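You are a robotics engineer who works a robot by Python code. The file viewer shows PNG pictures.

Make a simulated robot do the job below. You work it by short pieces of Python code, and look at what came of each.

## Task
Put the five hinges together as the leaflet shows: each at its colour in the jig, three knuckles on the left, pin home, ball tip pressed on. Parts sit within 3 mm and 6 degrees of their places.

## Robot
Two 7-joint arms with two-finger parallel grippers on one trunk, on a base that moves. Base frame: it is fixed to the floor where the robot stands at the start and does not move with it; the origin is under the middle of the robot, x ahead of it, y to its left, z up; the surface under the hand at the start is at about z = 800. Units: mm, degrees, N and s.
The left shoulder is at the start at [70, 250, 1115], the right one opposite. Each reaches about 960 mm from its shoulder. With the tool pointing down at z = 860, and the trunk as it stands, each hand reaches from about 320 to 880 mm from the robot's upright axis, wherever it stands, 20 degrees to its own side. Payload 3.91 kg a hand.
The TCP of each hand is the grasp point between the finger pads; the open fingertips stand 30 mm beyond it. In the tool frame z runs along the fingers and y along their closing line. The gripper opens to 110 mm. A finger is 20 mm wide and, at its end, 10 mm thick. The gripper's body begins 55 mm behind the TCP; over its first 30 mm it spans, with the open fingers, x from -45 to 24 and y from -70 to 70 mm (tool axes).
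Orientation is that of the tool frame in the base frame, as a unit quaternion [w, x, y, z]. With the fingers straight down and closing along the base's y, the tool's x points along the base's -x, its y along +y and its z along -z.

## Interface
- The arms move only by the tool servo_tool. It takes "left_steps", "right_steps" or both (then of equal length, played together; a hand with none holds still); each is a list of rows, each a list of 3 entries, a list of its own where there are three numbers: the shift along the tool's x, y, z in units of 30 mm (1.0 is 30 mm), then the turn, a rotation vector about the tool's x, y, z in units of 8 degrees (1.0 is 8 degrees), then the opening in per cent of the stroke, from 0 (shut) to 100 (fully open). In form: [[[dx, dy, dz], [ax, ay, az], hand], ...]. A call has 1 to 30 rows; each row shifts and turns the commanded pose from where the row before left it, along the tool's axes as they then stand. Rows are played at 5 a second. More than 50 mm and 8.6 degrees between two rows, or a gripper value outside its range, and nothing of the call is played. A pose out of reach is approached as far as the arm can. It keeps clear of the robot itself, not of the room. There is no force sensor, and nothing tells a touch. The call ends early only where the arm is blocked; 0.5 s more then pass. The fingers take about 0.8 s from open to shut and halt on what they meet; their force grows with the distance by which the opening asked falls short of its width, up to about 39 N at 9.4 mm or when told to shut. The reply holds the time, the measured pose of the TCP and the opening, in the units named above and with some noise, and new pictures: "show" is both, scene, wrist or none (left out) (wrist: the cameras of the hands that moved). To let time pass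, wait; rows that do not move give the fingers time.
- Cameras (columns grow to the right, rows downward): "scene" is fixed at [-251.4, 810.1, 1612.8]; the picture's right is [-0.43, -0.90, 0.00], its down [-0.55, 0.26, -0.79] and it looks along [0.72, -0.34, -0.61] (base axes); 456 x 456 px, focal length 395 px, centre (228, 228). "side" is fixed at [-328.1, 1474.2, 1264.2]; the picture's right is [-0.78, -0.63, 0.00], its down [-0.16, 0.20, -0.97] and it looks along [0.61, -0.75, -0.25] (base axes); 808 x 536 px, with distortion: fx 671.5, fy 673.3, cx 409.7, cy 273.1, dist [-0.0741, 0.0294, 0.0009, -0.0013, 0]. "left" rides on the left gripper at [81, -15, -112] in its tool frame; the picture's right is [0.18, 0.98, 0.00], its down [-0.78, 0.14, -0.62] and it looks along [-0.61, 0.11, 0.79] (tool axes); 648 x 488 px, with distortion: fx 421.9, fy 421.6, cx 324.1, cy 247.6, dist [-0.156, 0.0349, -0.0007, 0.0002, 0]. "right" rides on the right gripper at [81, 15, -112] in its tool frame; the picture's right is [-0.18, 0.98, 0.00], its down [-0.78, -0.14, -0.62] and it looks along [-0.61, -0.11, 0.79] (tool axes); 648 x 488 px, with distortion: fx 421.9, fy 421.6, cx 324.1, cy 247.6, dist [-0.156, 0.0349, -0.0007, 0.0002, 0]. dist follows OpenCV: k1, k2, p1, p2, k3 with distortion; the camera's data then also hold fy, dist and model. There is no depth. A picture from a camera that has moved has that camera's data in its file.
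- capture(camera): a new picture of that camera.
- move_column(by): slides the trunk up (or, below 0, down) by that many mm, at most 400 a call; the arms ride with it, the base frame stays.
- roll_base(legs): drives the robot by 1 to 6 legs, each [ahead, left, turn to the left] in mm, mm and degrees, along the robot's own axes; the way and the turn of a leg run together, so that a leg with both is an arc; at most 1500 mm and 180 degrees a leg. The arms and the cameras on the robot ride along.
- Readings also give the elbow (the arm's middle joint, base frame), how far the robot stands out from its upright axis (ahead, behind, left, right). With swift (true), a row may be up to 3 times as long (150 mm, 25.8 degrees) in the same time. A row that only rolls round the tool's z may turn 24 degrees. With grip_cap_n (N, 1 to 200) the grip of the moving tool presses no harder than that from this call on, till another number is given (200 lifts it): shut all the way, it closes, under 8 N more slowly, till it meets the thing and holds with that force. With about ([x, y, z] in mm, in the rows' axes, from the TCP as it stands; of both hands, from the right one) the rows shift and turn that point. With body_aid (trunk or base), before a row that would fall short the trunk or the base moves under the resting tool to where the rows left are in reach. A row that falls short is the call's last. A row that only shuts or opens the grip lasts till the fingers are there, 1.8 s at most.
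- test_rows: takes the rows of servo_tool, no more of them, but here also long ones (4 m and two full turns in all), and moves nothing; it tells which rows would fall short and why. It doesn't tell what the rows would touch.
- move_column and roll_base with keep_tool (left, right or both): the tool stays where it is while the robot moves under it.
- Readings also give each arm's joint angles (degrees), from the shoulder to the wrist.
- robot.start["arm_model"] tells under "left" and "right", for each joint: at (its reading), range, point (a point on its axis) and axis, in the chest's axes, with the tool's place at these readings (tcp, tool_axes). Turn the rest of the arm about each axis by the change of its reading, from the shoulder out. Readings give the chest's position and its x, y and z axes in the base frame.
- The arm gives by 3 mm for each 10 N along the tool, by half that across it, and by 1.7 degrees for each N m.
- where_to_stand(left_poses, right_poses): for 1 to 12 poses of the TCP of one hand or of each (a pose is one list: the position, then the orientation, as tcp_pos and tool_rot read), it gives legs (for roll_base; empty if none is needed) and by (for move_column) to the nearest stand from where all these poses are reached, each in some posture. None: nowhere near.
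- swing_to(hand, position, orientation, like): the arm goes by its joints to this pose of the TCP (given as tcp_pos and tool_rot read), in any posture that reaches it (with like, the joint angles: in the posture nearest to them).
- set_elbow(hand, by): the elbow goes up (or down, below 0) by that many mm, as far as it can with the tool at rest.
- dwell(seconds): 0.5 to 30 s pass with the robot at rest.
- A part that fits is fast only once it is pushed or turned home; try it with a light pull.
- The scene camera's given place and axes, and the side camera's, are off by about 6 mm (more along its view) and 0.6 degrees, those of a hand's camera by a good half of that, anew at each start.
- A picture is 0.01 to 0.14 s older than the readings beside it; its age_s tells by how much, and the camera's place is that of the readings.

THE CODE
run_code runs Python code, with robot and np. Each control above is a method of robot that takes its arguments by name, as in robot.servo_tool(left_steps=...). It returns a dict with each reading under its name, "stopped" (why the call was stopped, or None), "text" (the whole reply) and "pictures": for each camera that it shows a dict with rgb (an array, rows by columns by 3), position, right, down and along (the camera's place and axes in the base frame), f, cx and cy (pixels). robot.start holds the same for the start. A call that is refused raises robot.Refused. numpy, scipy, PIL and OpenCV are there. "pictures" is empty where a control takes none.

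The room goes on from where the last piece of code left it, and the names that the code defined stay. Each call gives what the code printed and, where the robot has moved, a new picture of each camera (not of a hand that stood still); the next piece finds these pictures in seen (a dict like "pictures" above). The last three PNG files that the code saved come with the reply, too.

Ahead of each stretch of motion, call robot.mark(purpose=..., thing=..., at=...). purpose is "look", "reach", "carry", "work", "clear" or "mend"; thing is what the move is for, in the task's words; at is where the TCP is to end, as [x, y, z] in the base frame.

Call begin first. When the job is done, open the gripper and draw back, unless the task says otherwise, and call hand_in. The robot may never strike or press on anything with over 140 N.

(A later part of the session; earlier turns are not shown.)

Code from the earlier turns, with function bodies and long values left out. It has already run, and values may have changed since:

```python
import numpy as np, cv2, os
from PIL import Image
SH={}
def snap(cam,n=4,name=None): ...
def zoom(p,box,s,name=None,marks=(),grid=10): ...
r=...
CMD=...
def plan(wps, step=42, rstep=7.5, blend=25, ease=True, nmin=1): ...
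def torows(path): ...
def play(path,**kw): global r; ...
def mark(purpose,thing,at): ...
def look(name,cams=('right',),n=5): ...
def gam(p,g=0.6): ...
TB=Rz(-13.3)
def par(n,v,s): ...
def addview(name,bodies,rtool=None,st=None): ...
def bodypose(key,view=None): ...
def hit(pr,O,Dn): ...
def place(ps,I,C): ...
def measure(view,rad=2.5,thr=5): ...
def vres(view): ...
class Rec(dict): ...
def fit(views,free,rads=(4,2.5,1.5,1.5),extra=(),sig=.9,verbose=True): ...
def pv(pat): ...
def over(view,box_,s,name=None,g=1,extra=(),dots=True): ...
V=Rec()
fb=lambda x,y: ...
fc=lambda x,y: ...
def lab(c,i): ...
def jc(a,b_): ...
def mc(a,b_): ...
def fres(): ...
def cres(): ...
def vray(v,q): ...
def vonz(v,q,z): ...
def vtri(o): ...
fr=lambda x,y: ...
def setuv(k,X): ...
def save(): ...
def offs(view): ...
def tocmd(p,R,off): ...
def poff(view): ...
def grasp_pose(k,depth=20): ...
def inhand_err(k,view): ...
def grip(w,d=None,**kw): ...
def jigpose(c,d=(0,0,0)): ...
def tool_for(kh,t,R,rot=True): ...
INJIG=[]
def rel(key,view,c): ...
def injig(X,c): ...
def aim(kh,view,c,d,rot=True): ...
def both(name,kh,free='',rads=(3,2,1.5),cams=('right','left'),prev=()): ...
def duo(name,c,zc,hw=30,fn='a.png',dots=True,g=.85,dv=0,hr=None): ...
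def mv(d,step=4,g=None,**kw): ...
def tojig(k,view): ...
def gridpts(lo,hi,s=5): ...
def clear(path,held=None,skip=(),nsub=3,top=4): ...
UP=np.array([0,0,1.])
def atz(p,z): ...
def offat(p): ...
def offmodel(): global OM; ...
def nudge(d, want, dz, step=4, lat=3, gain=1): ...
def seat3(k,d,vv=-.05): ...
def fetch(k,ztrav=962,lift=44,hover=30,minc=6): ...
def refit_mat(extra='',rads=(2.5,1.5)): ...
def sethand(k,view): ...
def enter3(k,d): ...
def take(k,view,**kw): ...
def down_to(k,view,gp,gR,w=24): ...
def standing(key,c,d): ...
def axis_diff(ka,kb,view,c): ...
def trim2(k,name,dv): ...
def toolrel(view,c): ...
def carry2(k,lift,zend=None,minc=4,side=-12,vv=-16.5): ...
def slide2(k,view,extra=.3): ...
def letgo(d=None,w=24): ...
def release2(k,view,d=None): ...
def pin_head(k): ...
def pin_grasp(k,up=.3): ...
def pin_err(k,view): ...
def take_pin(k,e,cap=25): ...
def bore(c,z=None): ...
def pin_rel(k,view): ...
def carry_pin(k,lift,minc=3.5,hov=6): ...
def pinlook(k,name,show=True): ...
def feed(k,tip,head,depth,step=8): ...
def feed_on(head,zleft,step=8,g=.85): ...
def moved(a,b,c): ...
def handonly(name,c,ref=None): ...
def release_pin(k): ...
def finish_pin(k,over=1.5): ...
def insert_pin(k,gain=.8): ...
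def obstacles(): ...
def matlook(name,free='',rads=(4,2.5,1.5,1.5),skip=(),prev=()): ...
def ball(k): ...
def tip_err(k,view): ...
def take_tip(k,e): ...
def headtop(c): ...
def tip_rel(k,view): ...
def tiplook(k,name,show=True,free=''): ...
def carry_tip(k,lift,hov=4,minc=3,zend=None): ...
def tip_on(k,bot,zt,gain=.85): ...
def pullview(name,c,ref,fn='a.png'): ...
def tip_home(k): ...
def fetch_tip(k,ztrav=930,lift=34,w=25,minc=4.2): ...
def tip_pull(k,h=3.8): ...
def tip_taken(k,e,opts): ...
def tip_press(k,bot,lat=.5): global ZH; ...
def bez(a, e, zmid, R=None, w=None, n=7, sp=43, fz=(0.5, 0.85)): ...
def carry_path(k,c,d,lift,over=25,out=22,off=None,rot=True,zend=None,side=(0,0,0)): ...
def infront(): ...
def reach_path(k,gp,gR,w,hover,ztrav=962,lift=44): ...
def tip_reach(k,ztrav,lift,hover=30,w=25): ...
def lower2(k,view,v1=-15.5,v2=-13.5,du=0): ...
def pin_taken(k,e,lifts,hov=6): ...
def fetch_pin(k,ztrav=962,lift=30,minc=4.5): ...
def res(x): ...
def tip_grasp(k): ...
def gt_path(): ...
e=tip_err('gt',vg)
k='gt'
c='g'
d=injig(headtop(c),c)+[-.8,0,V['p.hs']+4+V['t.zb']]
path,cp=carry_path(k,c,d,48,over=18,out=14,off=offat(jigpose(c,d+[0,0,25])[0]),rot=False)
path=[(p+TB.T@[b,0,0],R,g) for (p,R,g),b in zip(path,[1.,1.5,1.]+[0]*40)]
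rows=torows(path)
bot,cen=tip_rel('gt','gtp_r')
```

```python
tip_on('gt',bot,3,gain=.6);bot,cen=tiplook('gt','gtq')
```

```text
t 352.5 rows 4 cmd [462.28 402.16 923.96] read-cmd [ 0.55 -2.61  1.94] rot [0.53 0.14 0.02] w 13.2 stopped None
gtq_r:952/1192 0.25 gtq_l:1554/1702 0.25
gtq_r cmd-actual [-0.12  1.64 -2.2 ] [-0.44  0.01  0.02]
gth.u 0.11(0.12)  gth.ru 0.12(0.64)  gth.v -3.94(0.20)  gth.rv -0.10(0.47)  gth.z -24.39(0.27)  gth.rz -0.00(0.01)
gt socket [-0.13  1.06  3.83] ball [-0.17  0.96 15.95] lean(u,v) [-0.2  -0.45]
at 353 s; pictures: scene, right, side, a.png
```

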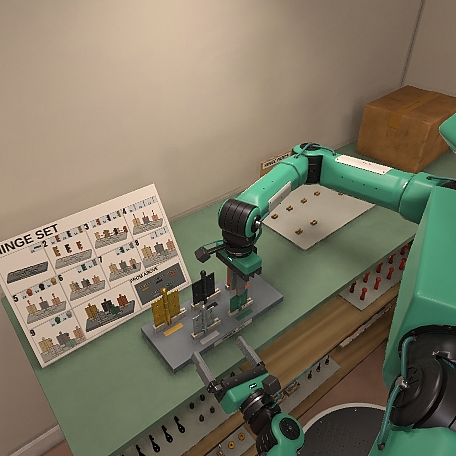

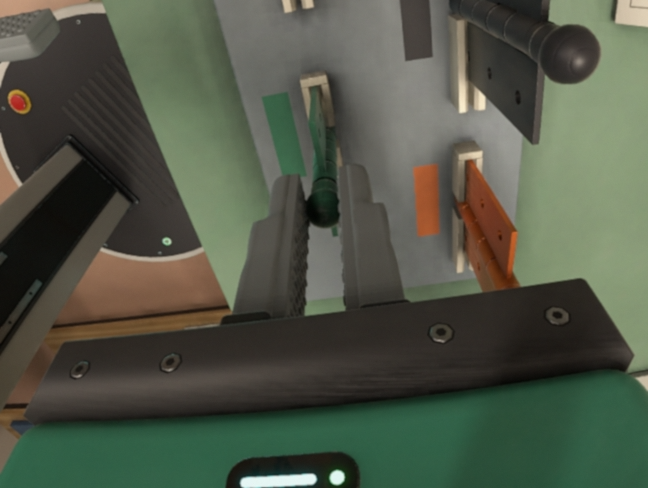

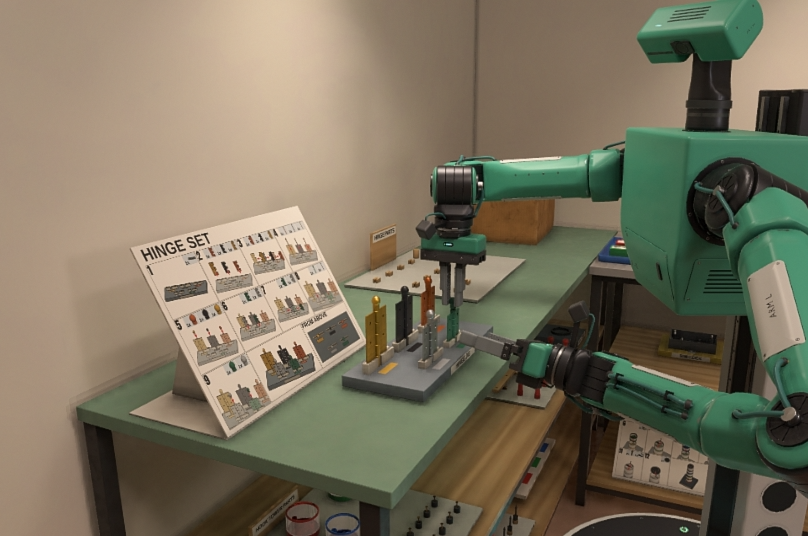

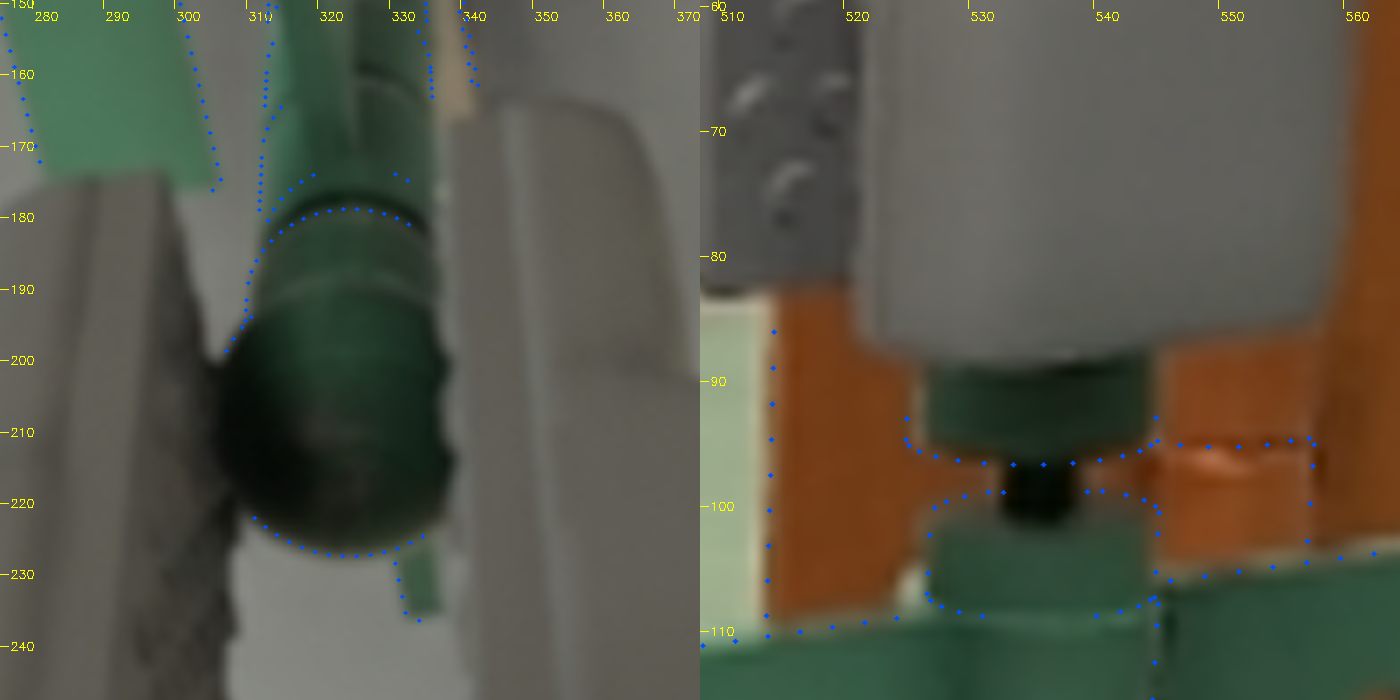

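```python
bot,cen=tip_press('gt',bot+[0,0,-.4],lat=.35)
```

```text
t 354.0 rows 6 cmd [462.32 401.79 913.03] read-cmd [ 0.55 -2.05 10.67] rot [ 0.69  0.12 -0.06] w 13.2 stopped None
gtr_r:964/1196 0.25 gtr_l:1535/1679 0.24
gtr_r cmd-actual [-0.39  1.81 -9.74] [-0.61  0.07  0.03]
gth.u 0.09(0.12)  gth.ru -0.05(0.68)  gth.v -4.13(0.24)  gth.rv -0.09(0.47)  gth.z -24.59(0.34)  gth.rz 0.00(0.01)
gt socket [0.49 0.25 0.31] ball [ 0.44  0.15 12.43] lean(u,v) [-0.26 -0.45]
at 354 s; pictures: scene, right, side, a.png
```

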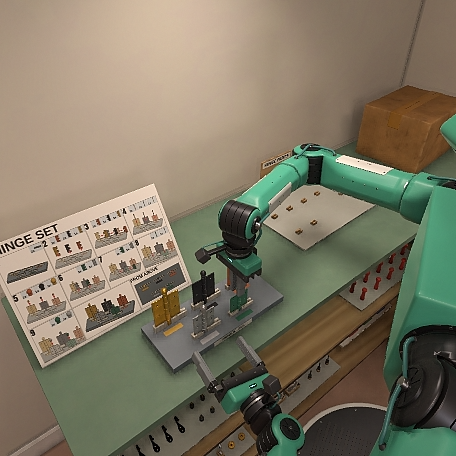

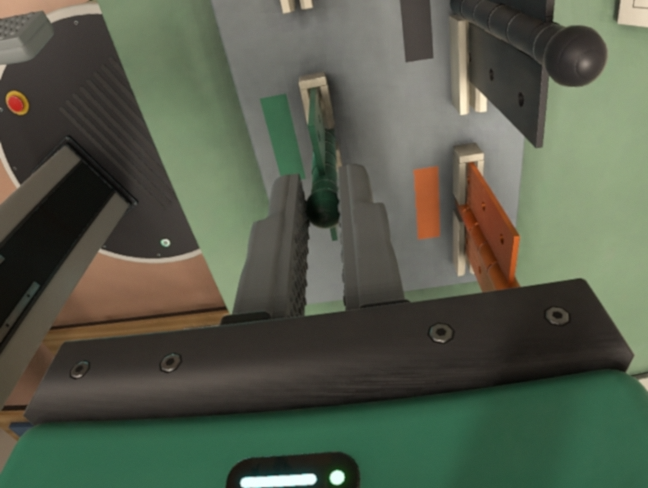

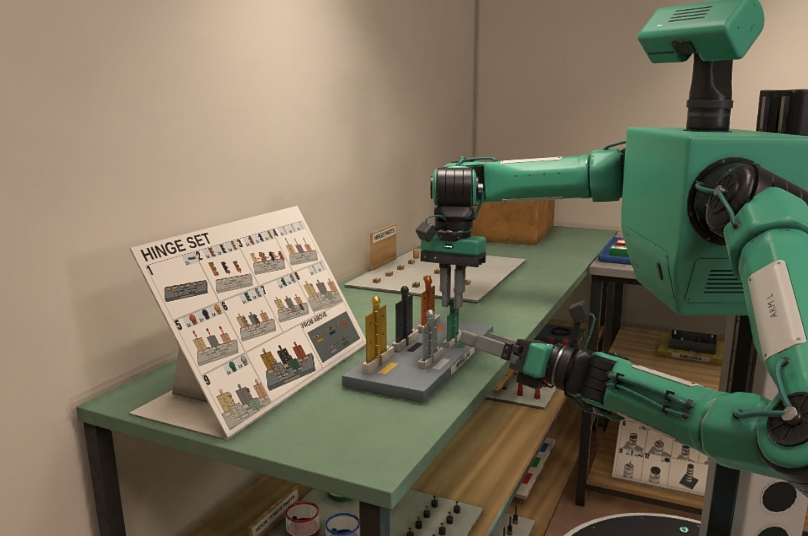

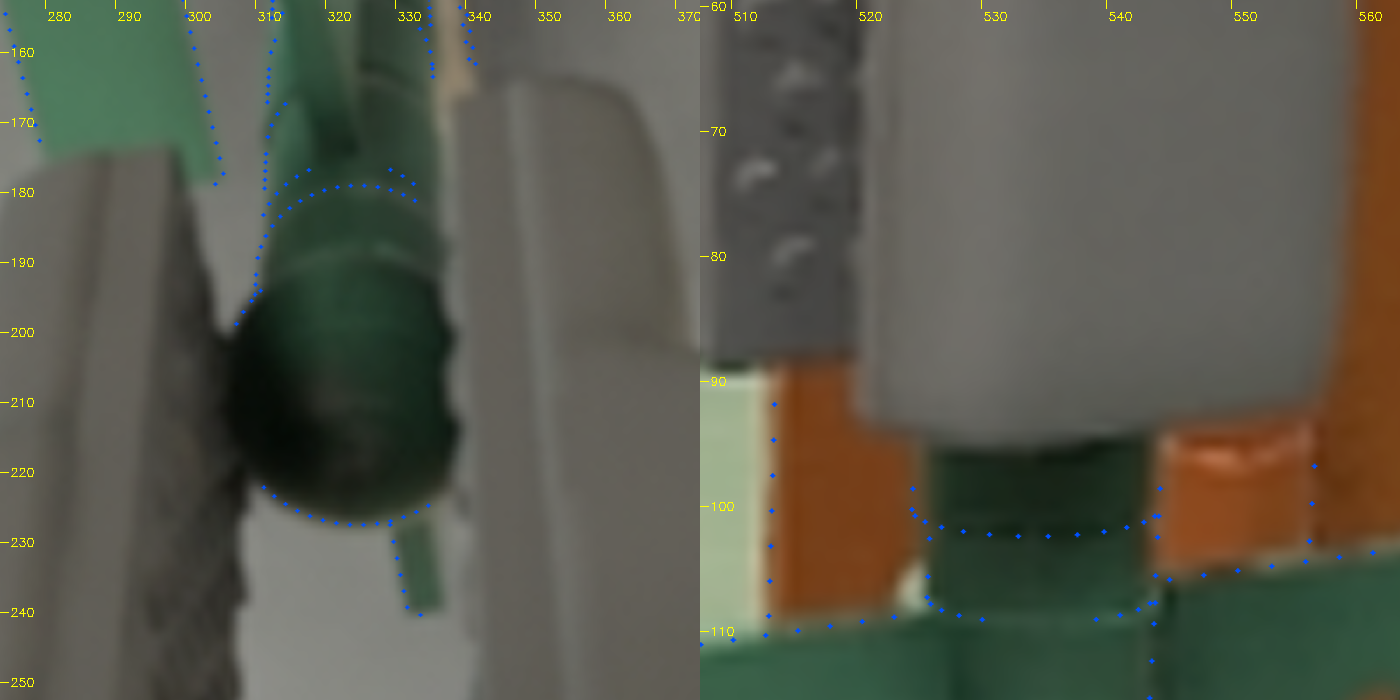

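```python
tip_pull('gt',3.8)
```

```text
t 355.0 rows 4 cmd [462.32 401.79 924.33] read-cmd [ 0.81 -0.98  2.77] rot [0.69 0.12 0.02] w 13.2 stopped None
at 355 s; pictures: scene, right, side, a.png
```

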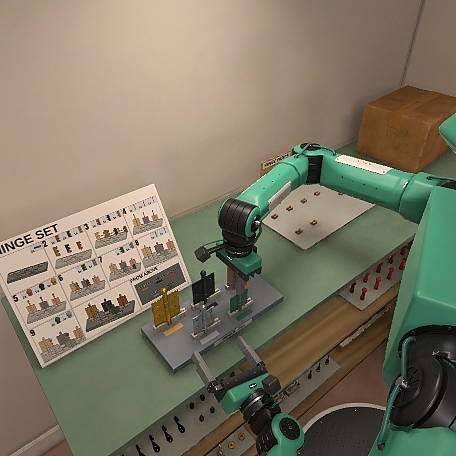

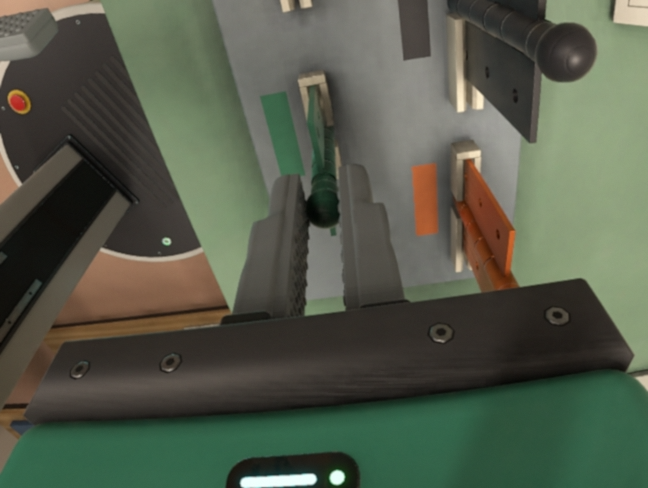

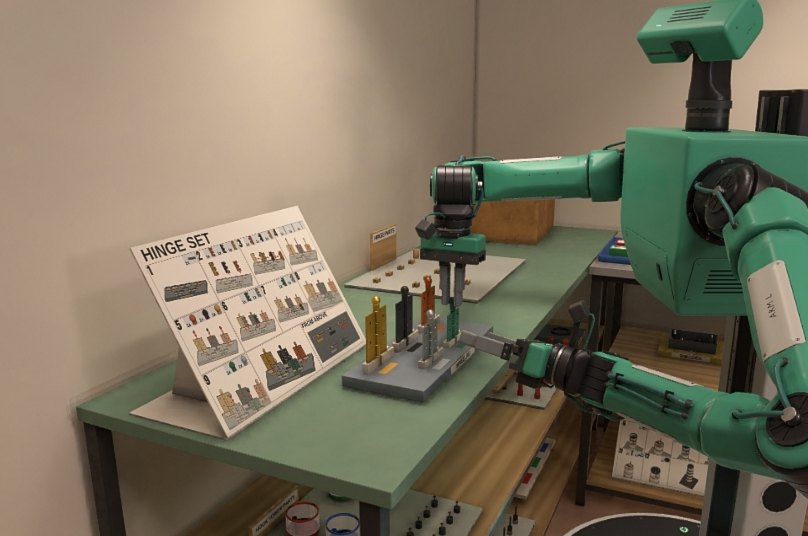

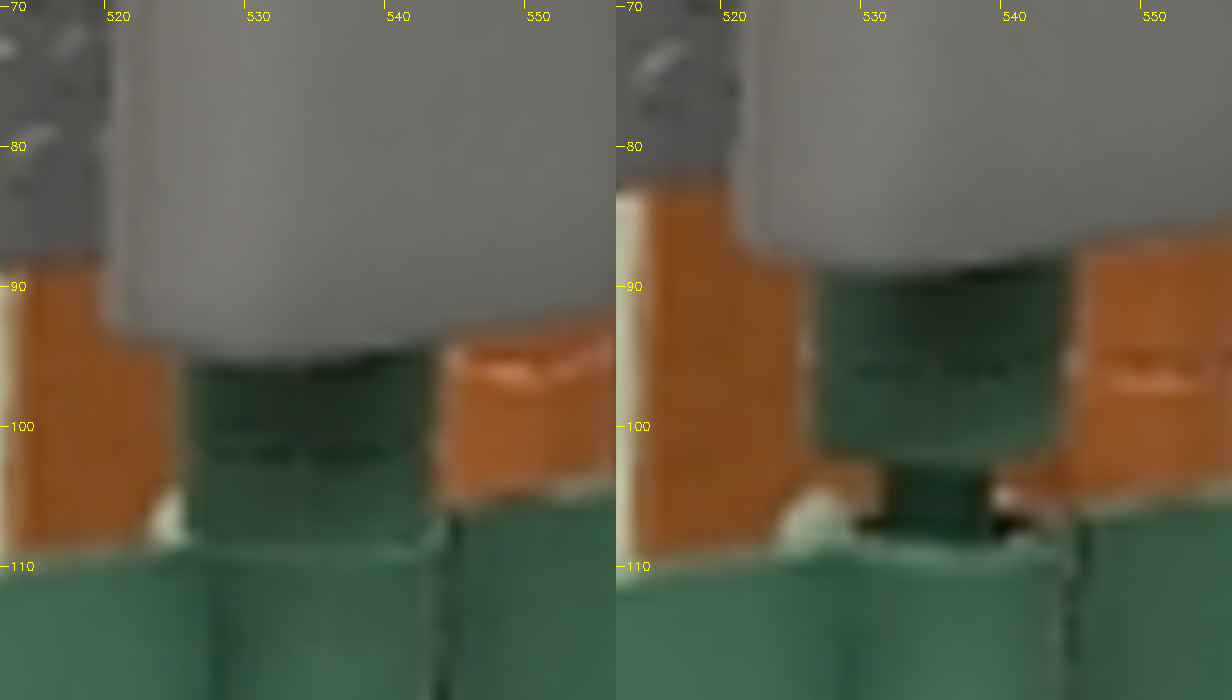

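```python
tip_home('gt');INJIG.append('gtj');pullview('gtt','g','gtr')
p0=CMD['p'].copy();e=p0+TB.T@np.array([-25,-95,110])
back=plan([(p0+UP*36,None,None,20),(e,None,110,38)]);clear(back,top=5)
rr=torows(back);n=len(rr)
s=np.diff(.5-.5*np.cos(np.linspace(0,np.pi,n+1)))
ll=[[[0,0,-float(x)*60/30],[0,0,0],100] for x in s]
print(n,robot.test_rows(right_steps=rr,left_steps=ll)['text'][:400])
```

```text
t 355.9 rows 3 cmd [462.32 401.79 919.03] read-cmd [ 0.07 -1.93  4.87] rot [0.53 0.14 0.02] w 13.2 stopped None
t 356.5 rows 1 cmd [462.32 401.79 919.03] read-cmd [ 2.48 -0.86  1.57] rot [0.53 0.14 0.02] w 26.3 stopped None
clearance [('finger', 'gtj', 5.1), ('finger', 'gpj', 10.8), ('finger', 'g3j', 14.4), ('finger', 'g2j', 17.0), ('finger', 'k2j', 43.3)]
7 every row is in reach
at 357 s; pictures: scene, right, side, a.png
```

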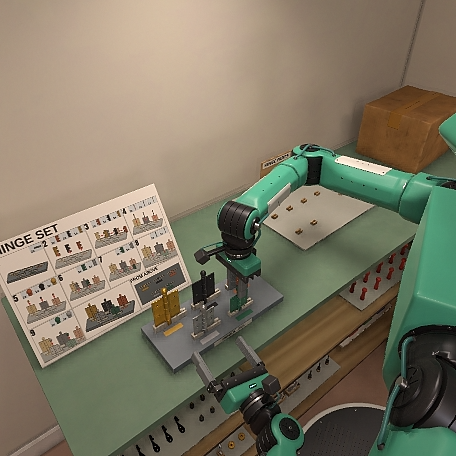

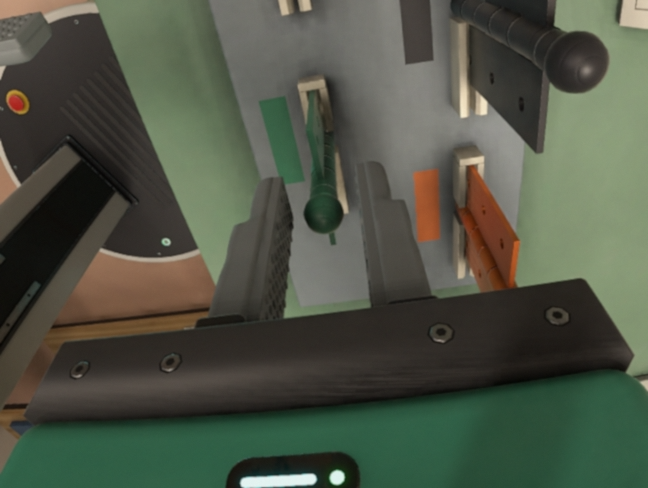

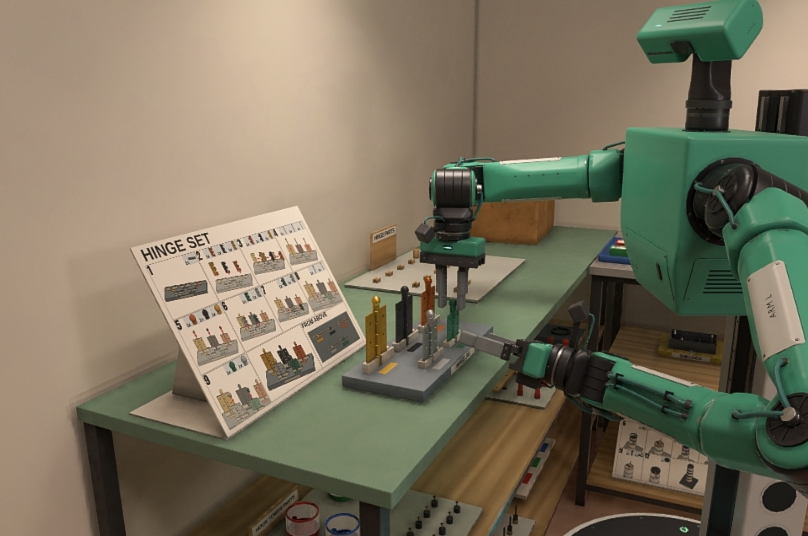

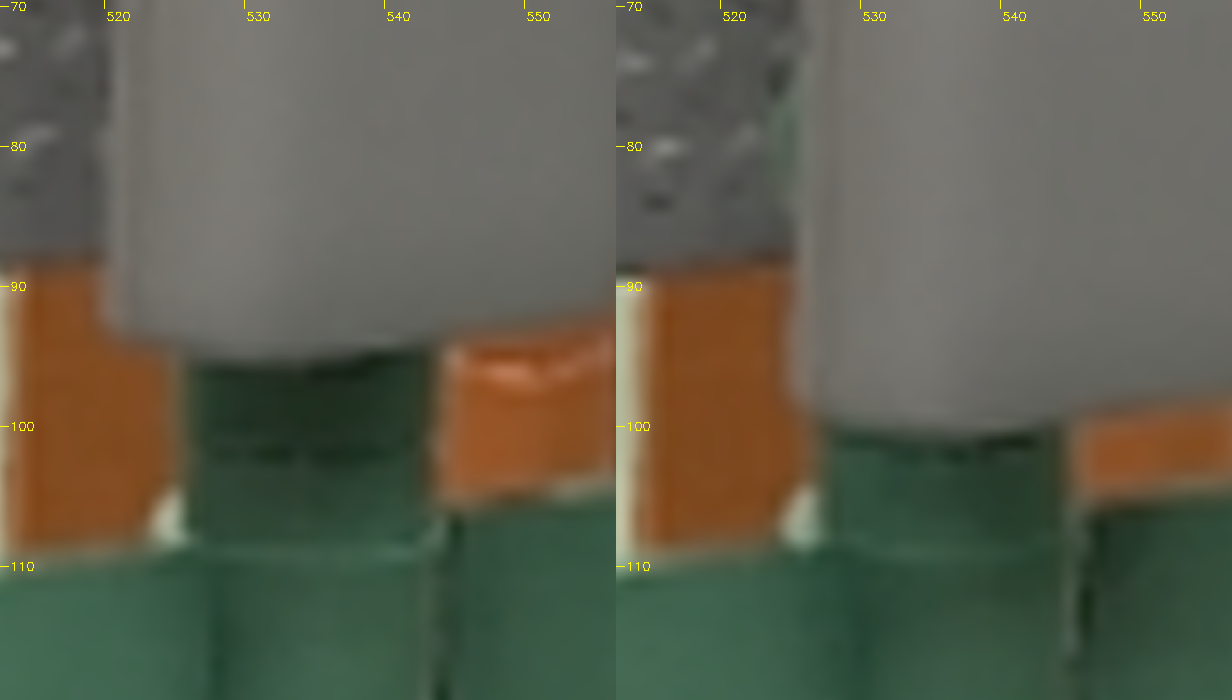

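```python
mark('clear','the five hinges',e)
r=robot.servo_tool(right_steps=rr,left_steps=ll);print(r['stopped'],r['right_tcp_pos'],r['left_tcp_pos'],r['right_gripper_width'])
CMD['p'],CMD['R'],CMD['g']=back[-1][0].copy(),back[-1][1].copy(),back[-1][2]
look('end',('right','left'),n=7)
Image.fromarray(zoom(gam(SH['end_l'],.8),(220,10,580,240),4)).save('a.png')
```

```text
None [356.6, 396.4, 1032.5] [148.0, 594.6, 880.1] 110.0
at 358 s; pictures: scene, right, left, side, a.png
```

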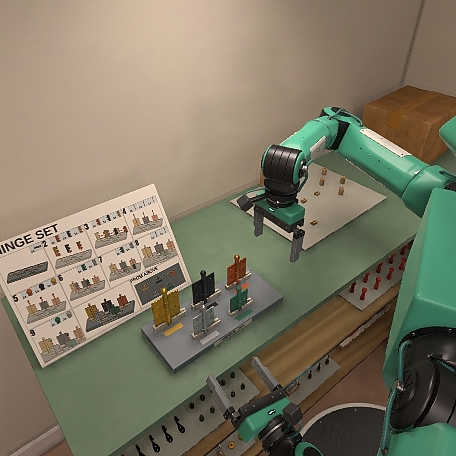

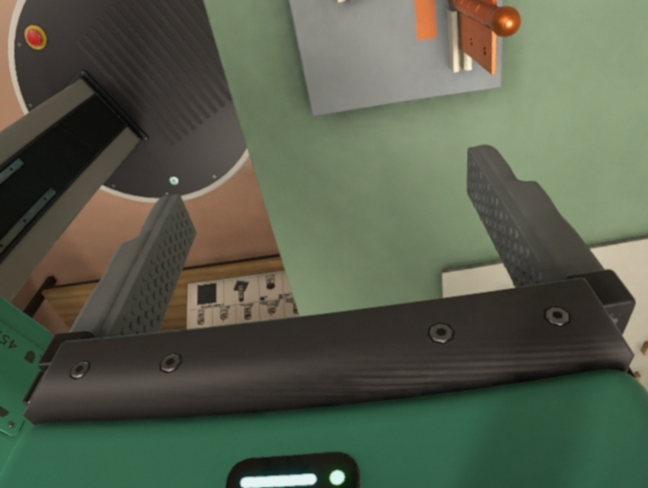

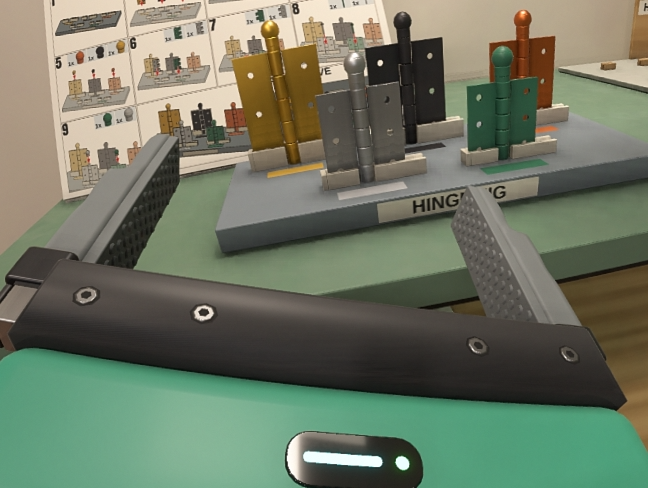

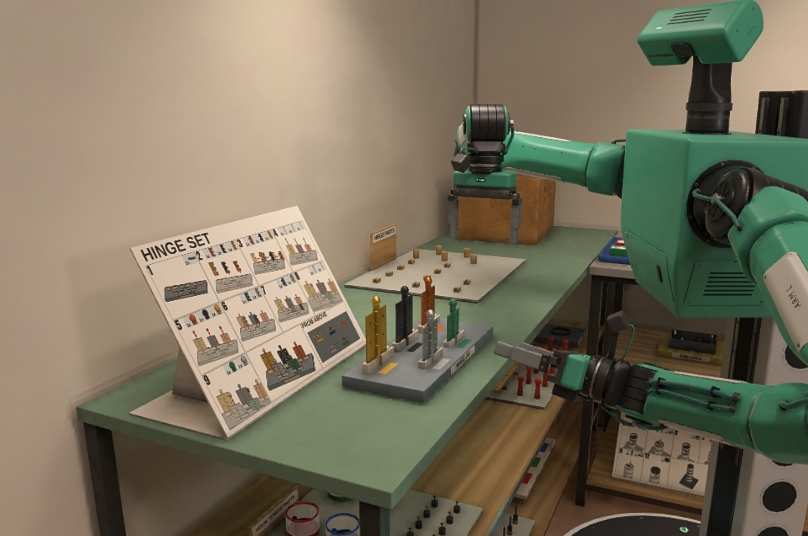

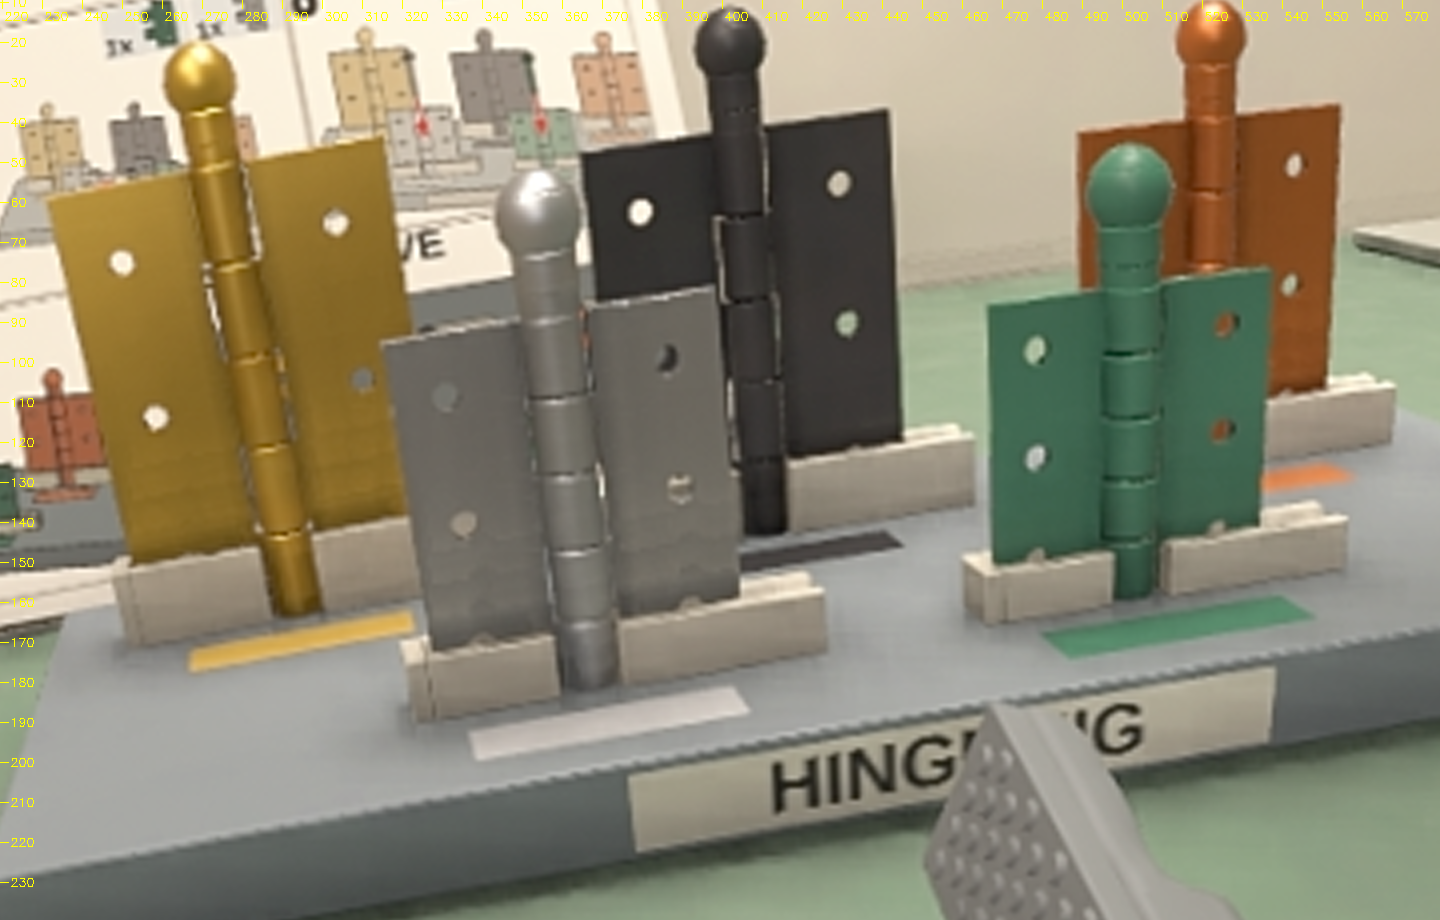

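```python
bd=['jig']+INJIG
addview('end_r',bd,st=1.5);addview('end_l',bd,rtool='end_r',st=1.5)
fit(['end_r','end_l'],'Tend_?.*',rads=(5,4,2.5),verbose=False)
fit(['end_r','end_l'],'Tend_?.* '+' '.join(k+'.*' for k in INJIG),rads=(2.5,1.5,1.5))
for c in 'okygs':
    for p in '32': rel(c+p+'j',None,c)
    print('  pin head',(injig(bodypose(c+'pj')[0],c)-[0,0,V['H.'+c]]).round(2),'ball',(injig(bodypose(c+'tj')[0],c)-[0,0,V['H.'+c]+V['p.hh']+V['t.zb']]).round(2))
Image.fromarray(over('end_l',(220,0,580,200),4)).save('a.png')
s=snap('side',5,'end_s');Image.fromarray(zoom(gam(SH['end_s'],.8),(335,260,505,410),7)).save('b.png')
```

```text
end_r:222/245 0.12 end_l:1441/1591 0.22
o3j from its place [ 0.06 -0.65  0.31] tilt/turn [ 0.   -0.04  0.05]
o2j from its place [ 0.07 -0.61  0.32] tilt/turn [ 0.02 -0.03  0.02]
  pin head [ 0.12 -0.54  0.27] ball [ 0.1  -0.5   0.54]
k3j from its place [-0.25 -0.55  0.33] tilt/turn [0.   0.   0.05]
k2j from its place [ 0.02 -0.79  0.34] tilt/turn [ 0.1  -0.07  0.02]
  pin head [-0.19 -0.35  0.47] ball [-0.4  -0.57  0.5 ]
y3j from its place [ 0.2  -0.06  0.27] tilt/turn [-0.   -0.02  0.  ]
y2j from its place [ 0.2  -0.25  0.24] tilt/turn [ 0.   -0.12 -0.  ]
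  pin head [ 0.07 -0.43  0.66] ball [ 0.35 -0.55  1.21]
g3j from its place [-0.24  0.44  0.28] tilt/turn [-0.03 -0.03 -0.  ]
g2j from its place [-0.11  0.3   0.3 ] tilt/turn [-0.01 -0.09  0.  ]
  pin head [-0.18  0.65  0.07] ball [-0.12  0.79  1.28]
s3j from its place [-0.41 -0.99  0.26] tilt/turn [-0.   -0.07  0.04]
s2j from its place [-0.07 -1.01  0.36] tilt/turn [-0.01 -0.04  0.04]
  pin head [-0.67 -0.87 -0.06] ball [-0.37 -1.11  0.63]
at 358 s; pictures: a.png, b.png
```

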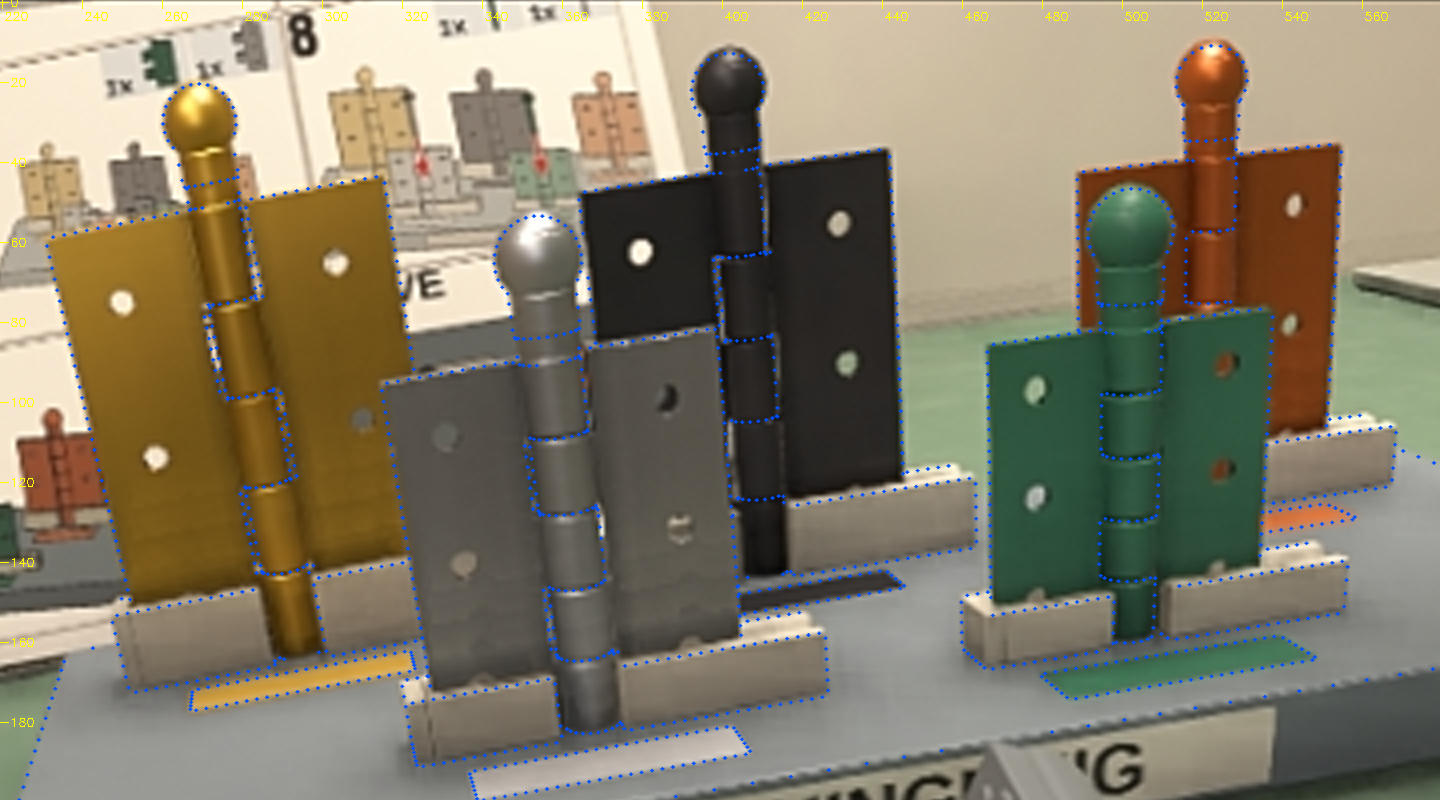

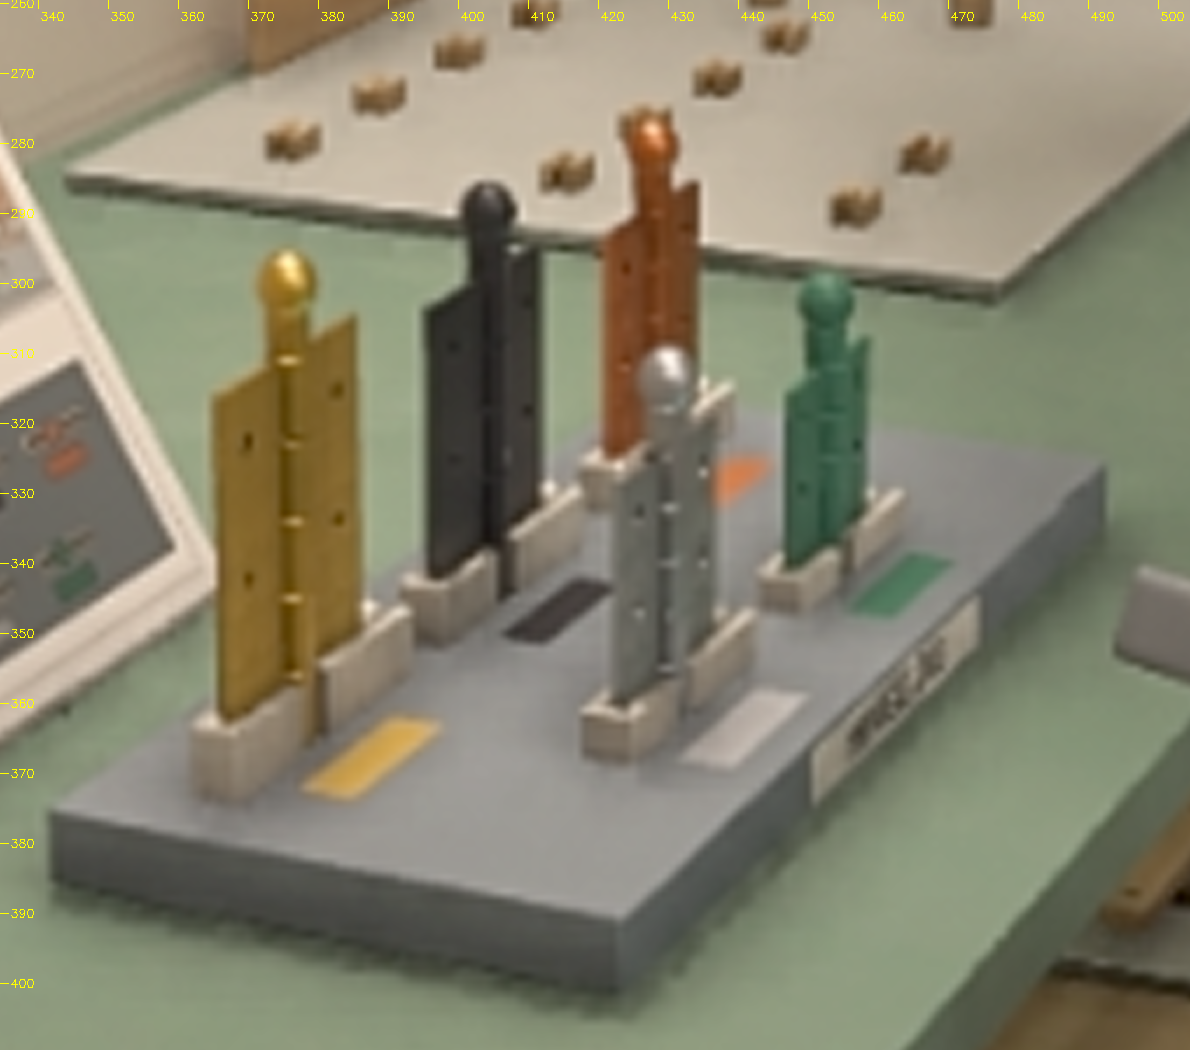

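Request:
hand_in()

```text
Handed in.
```

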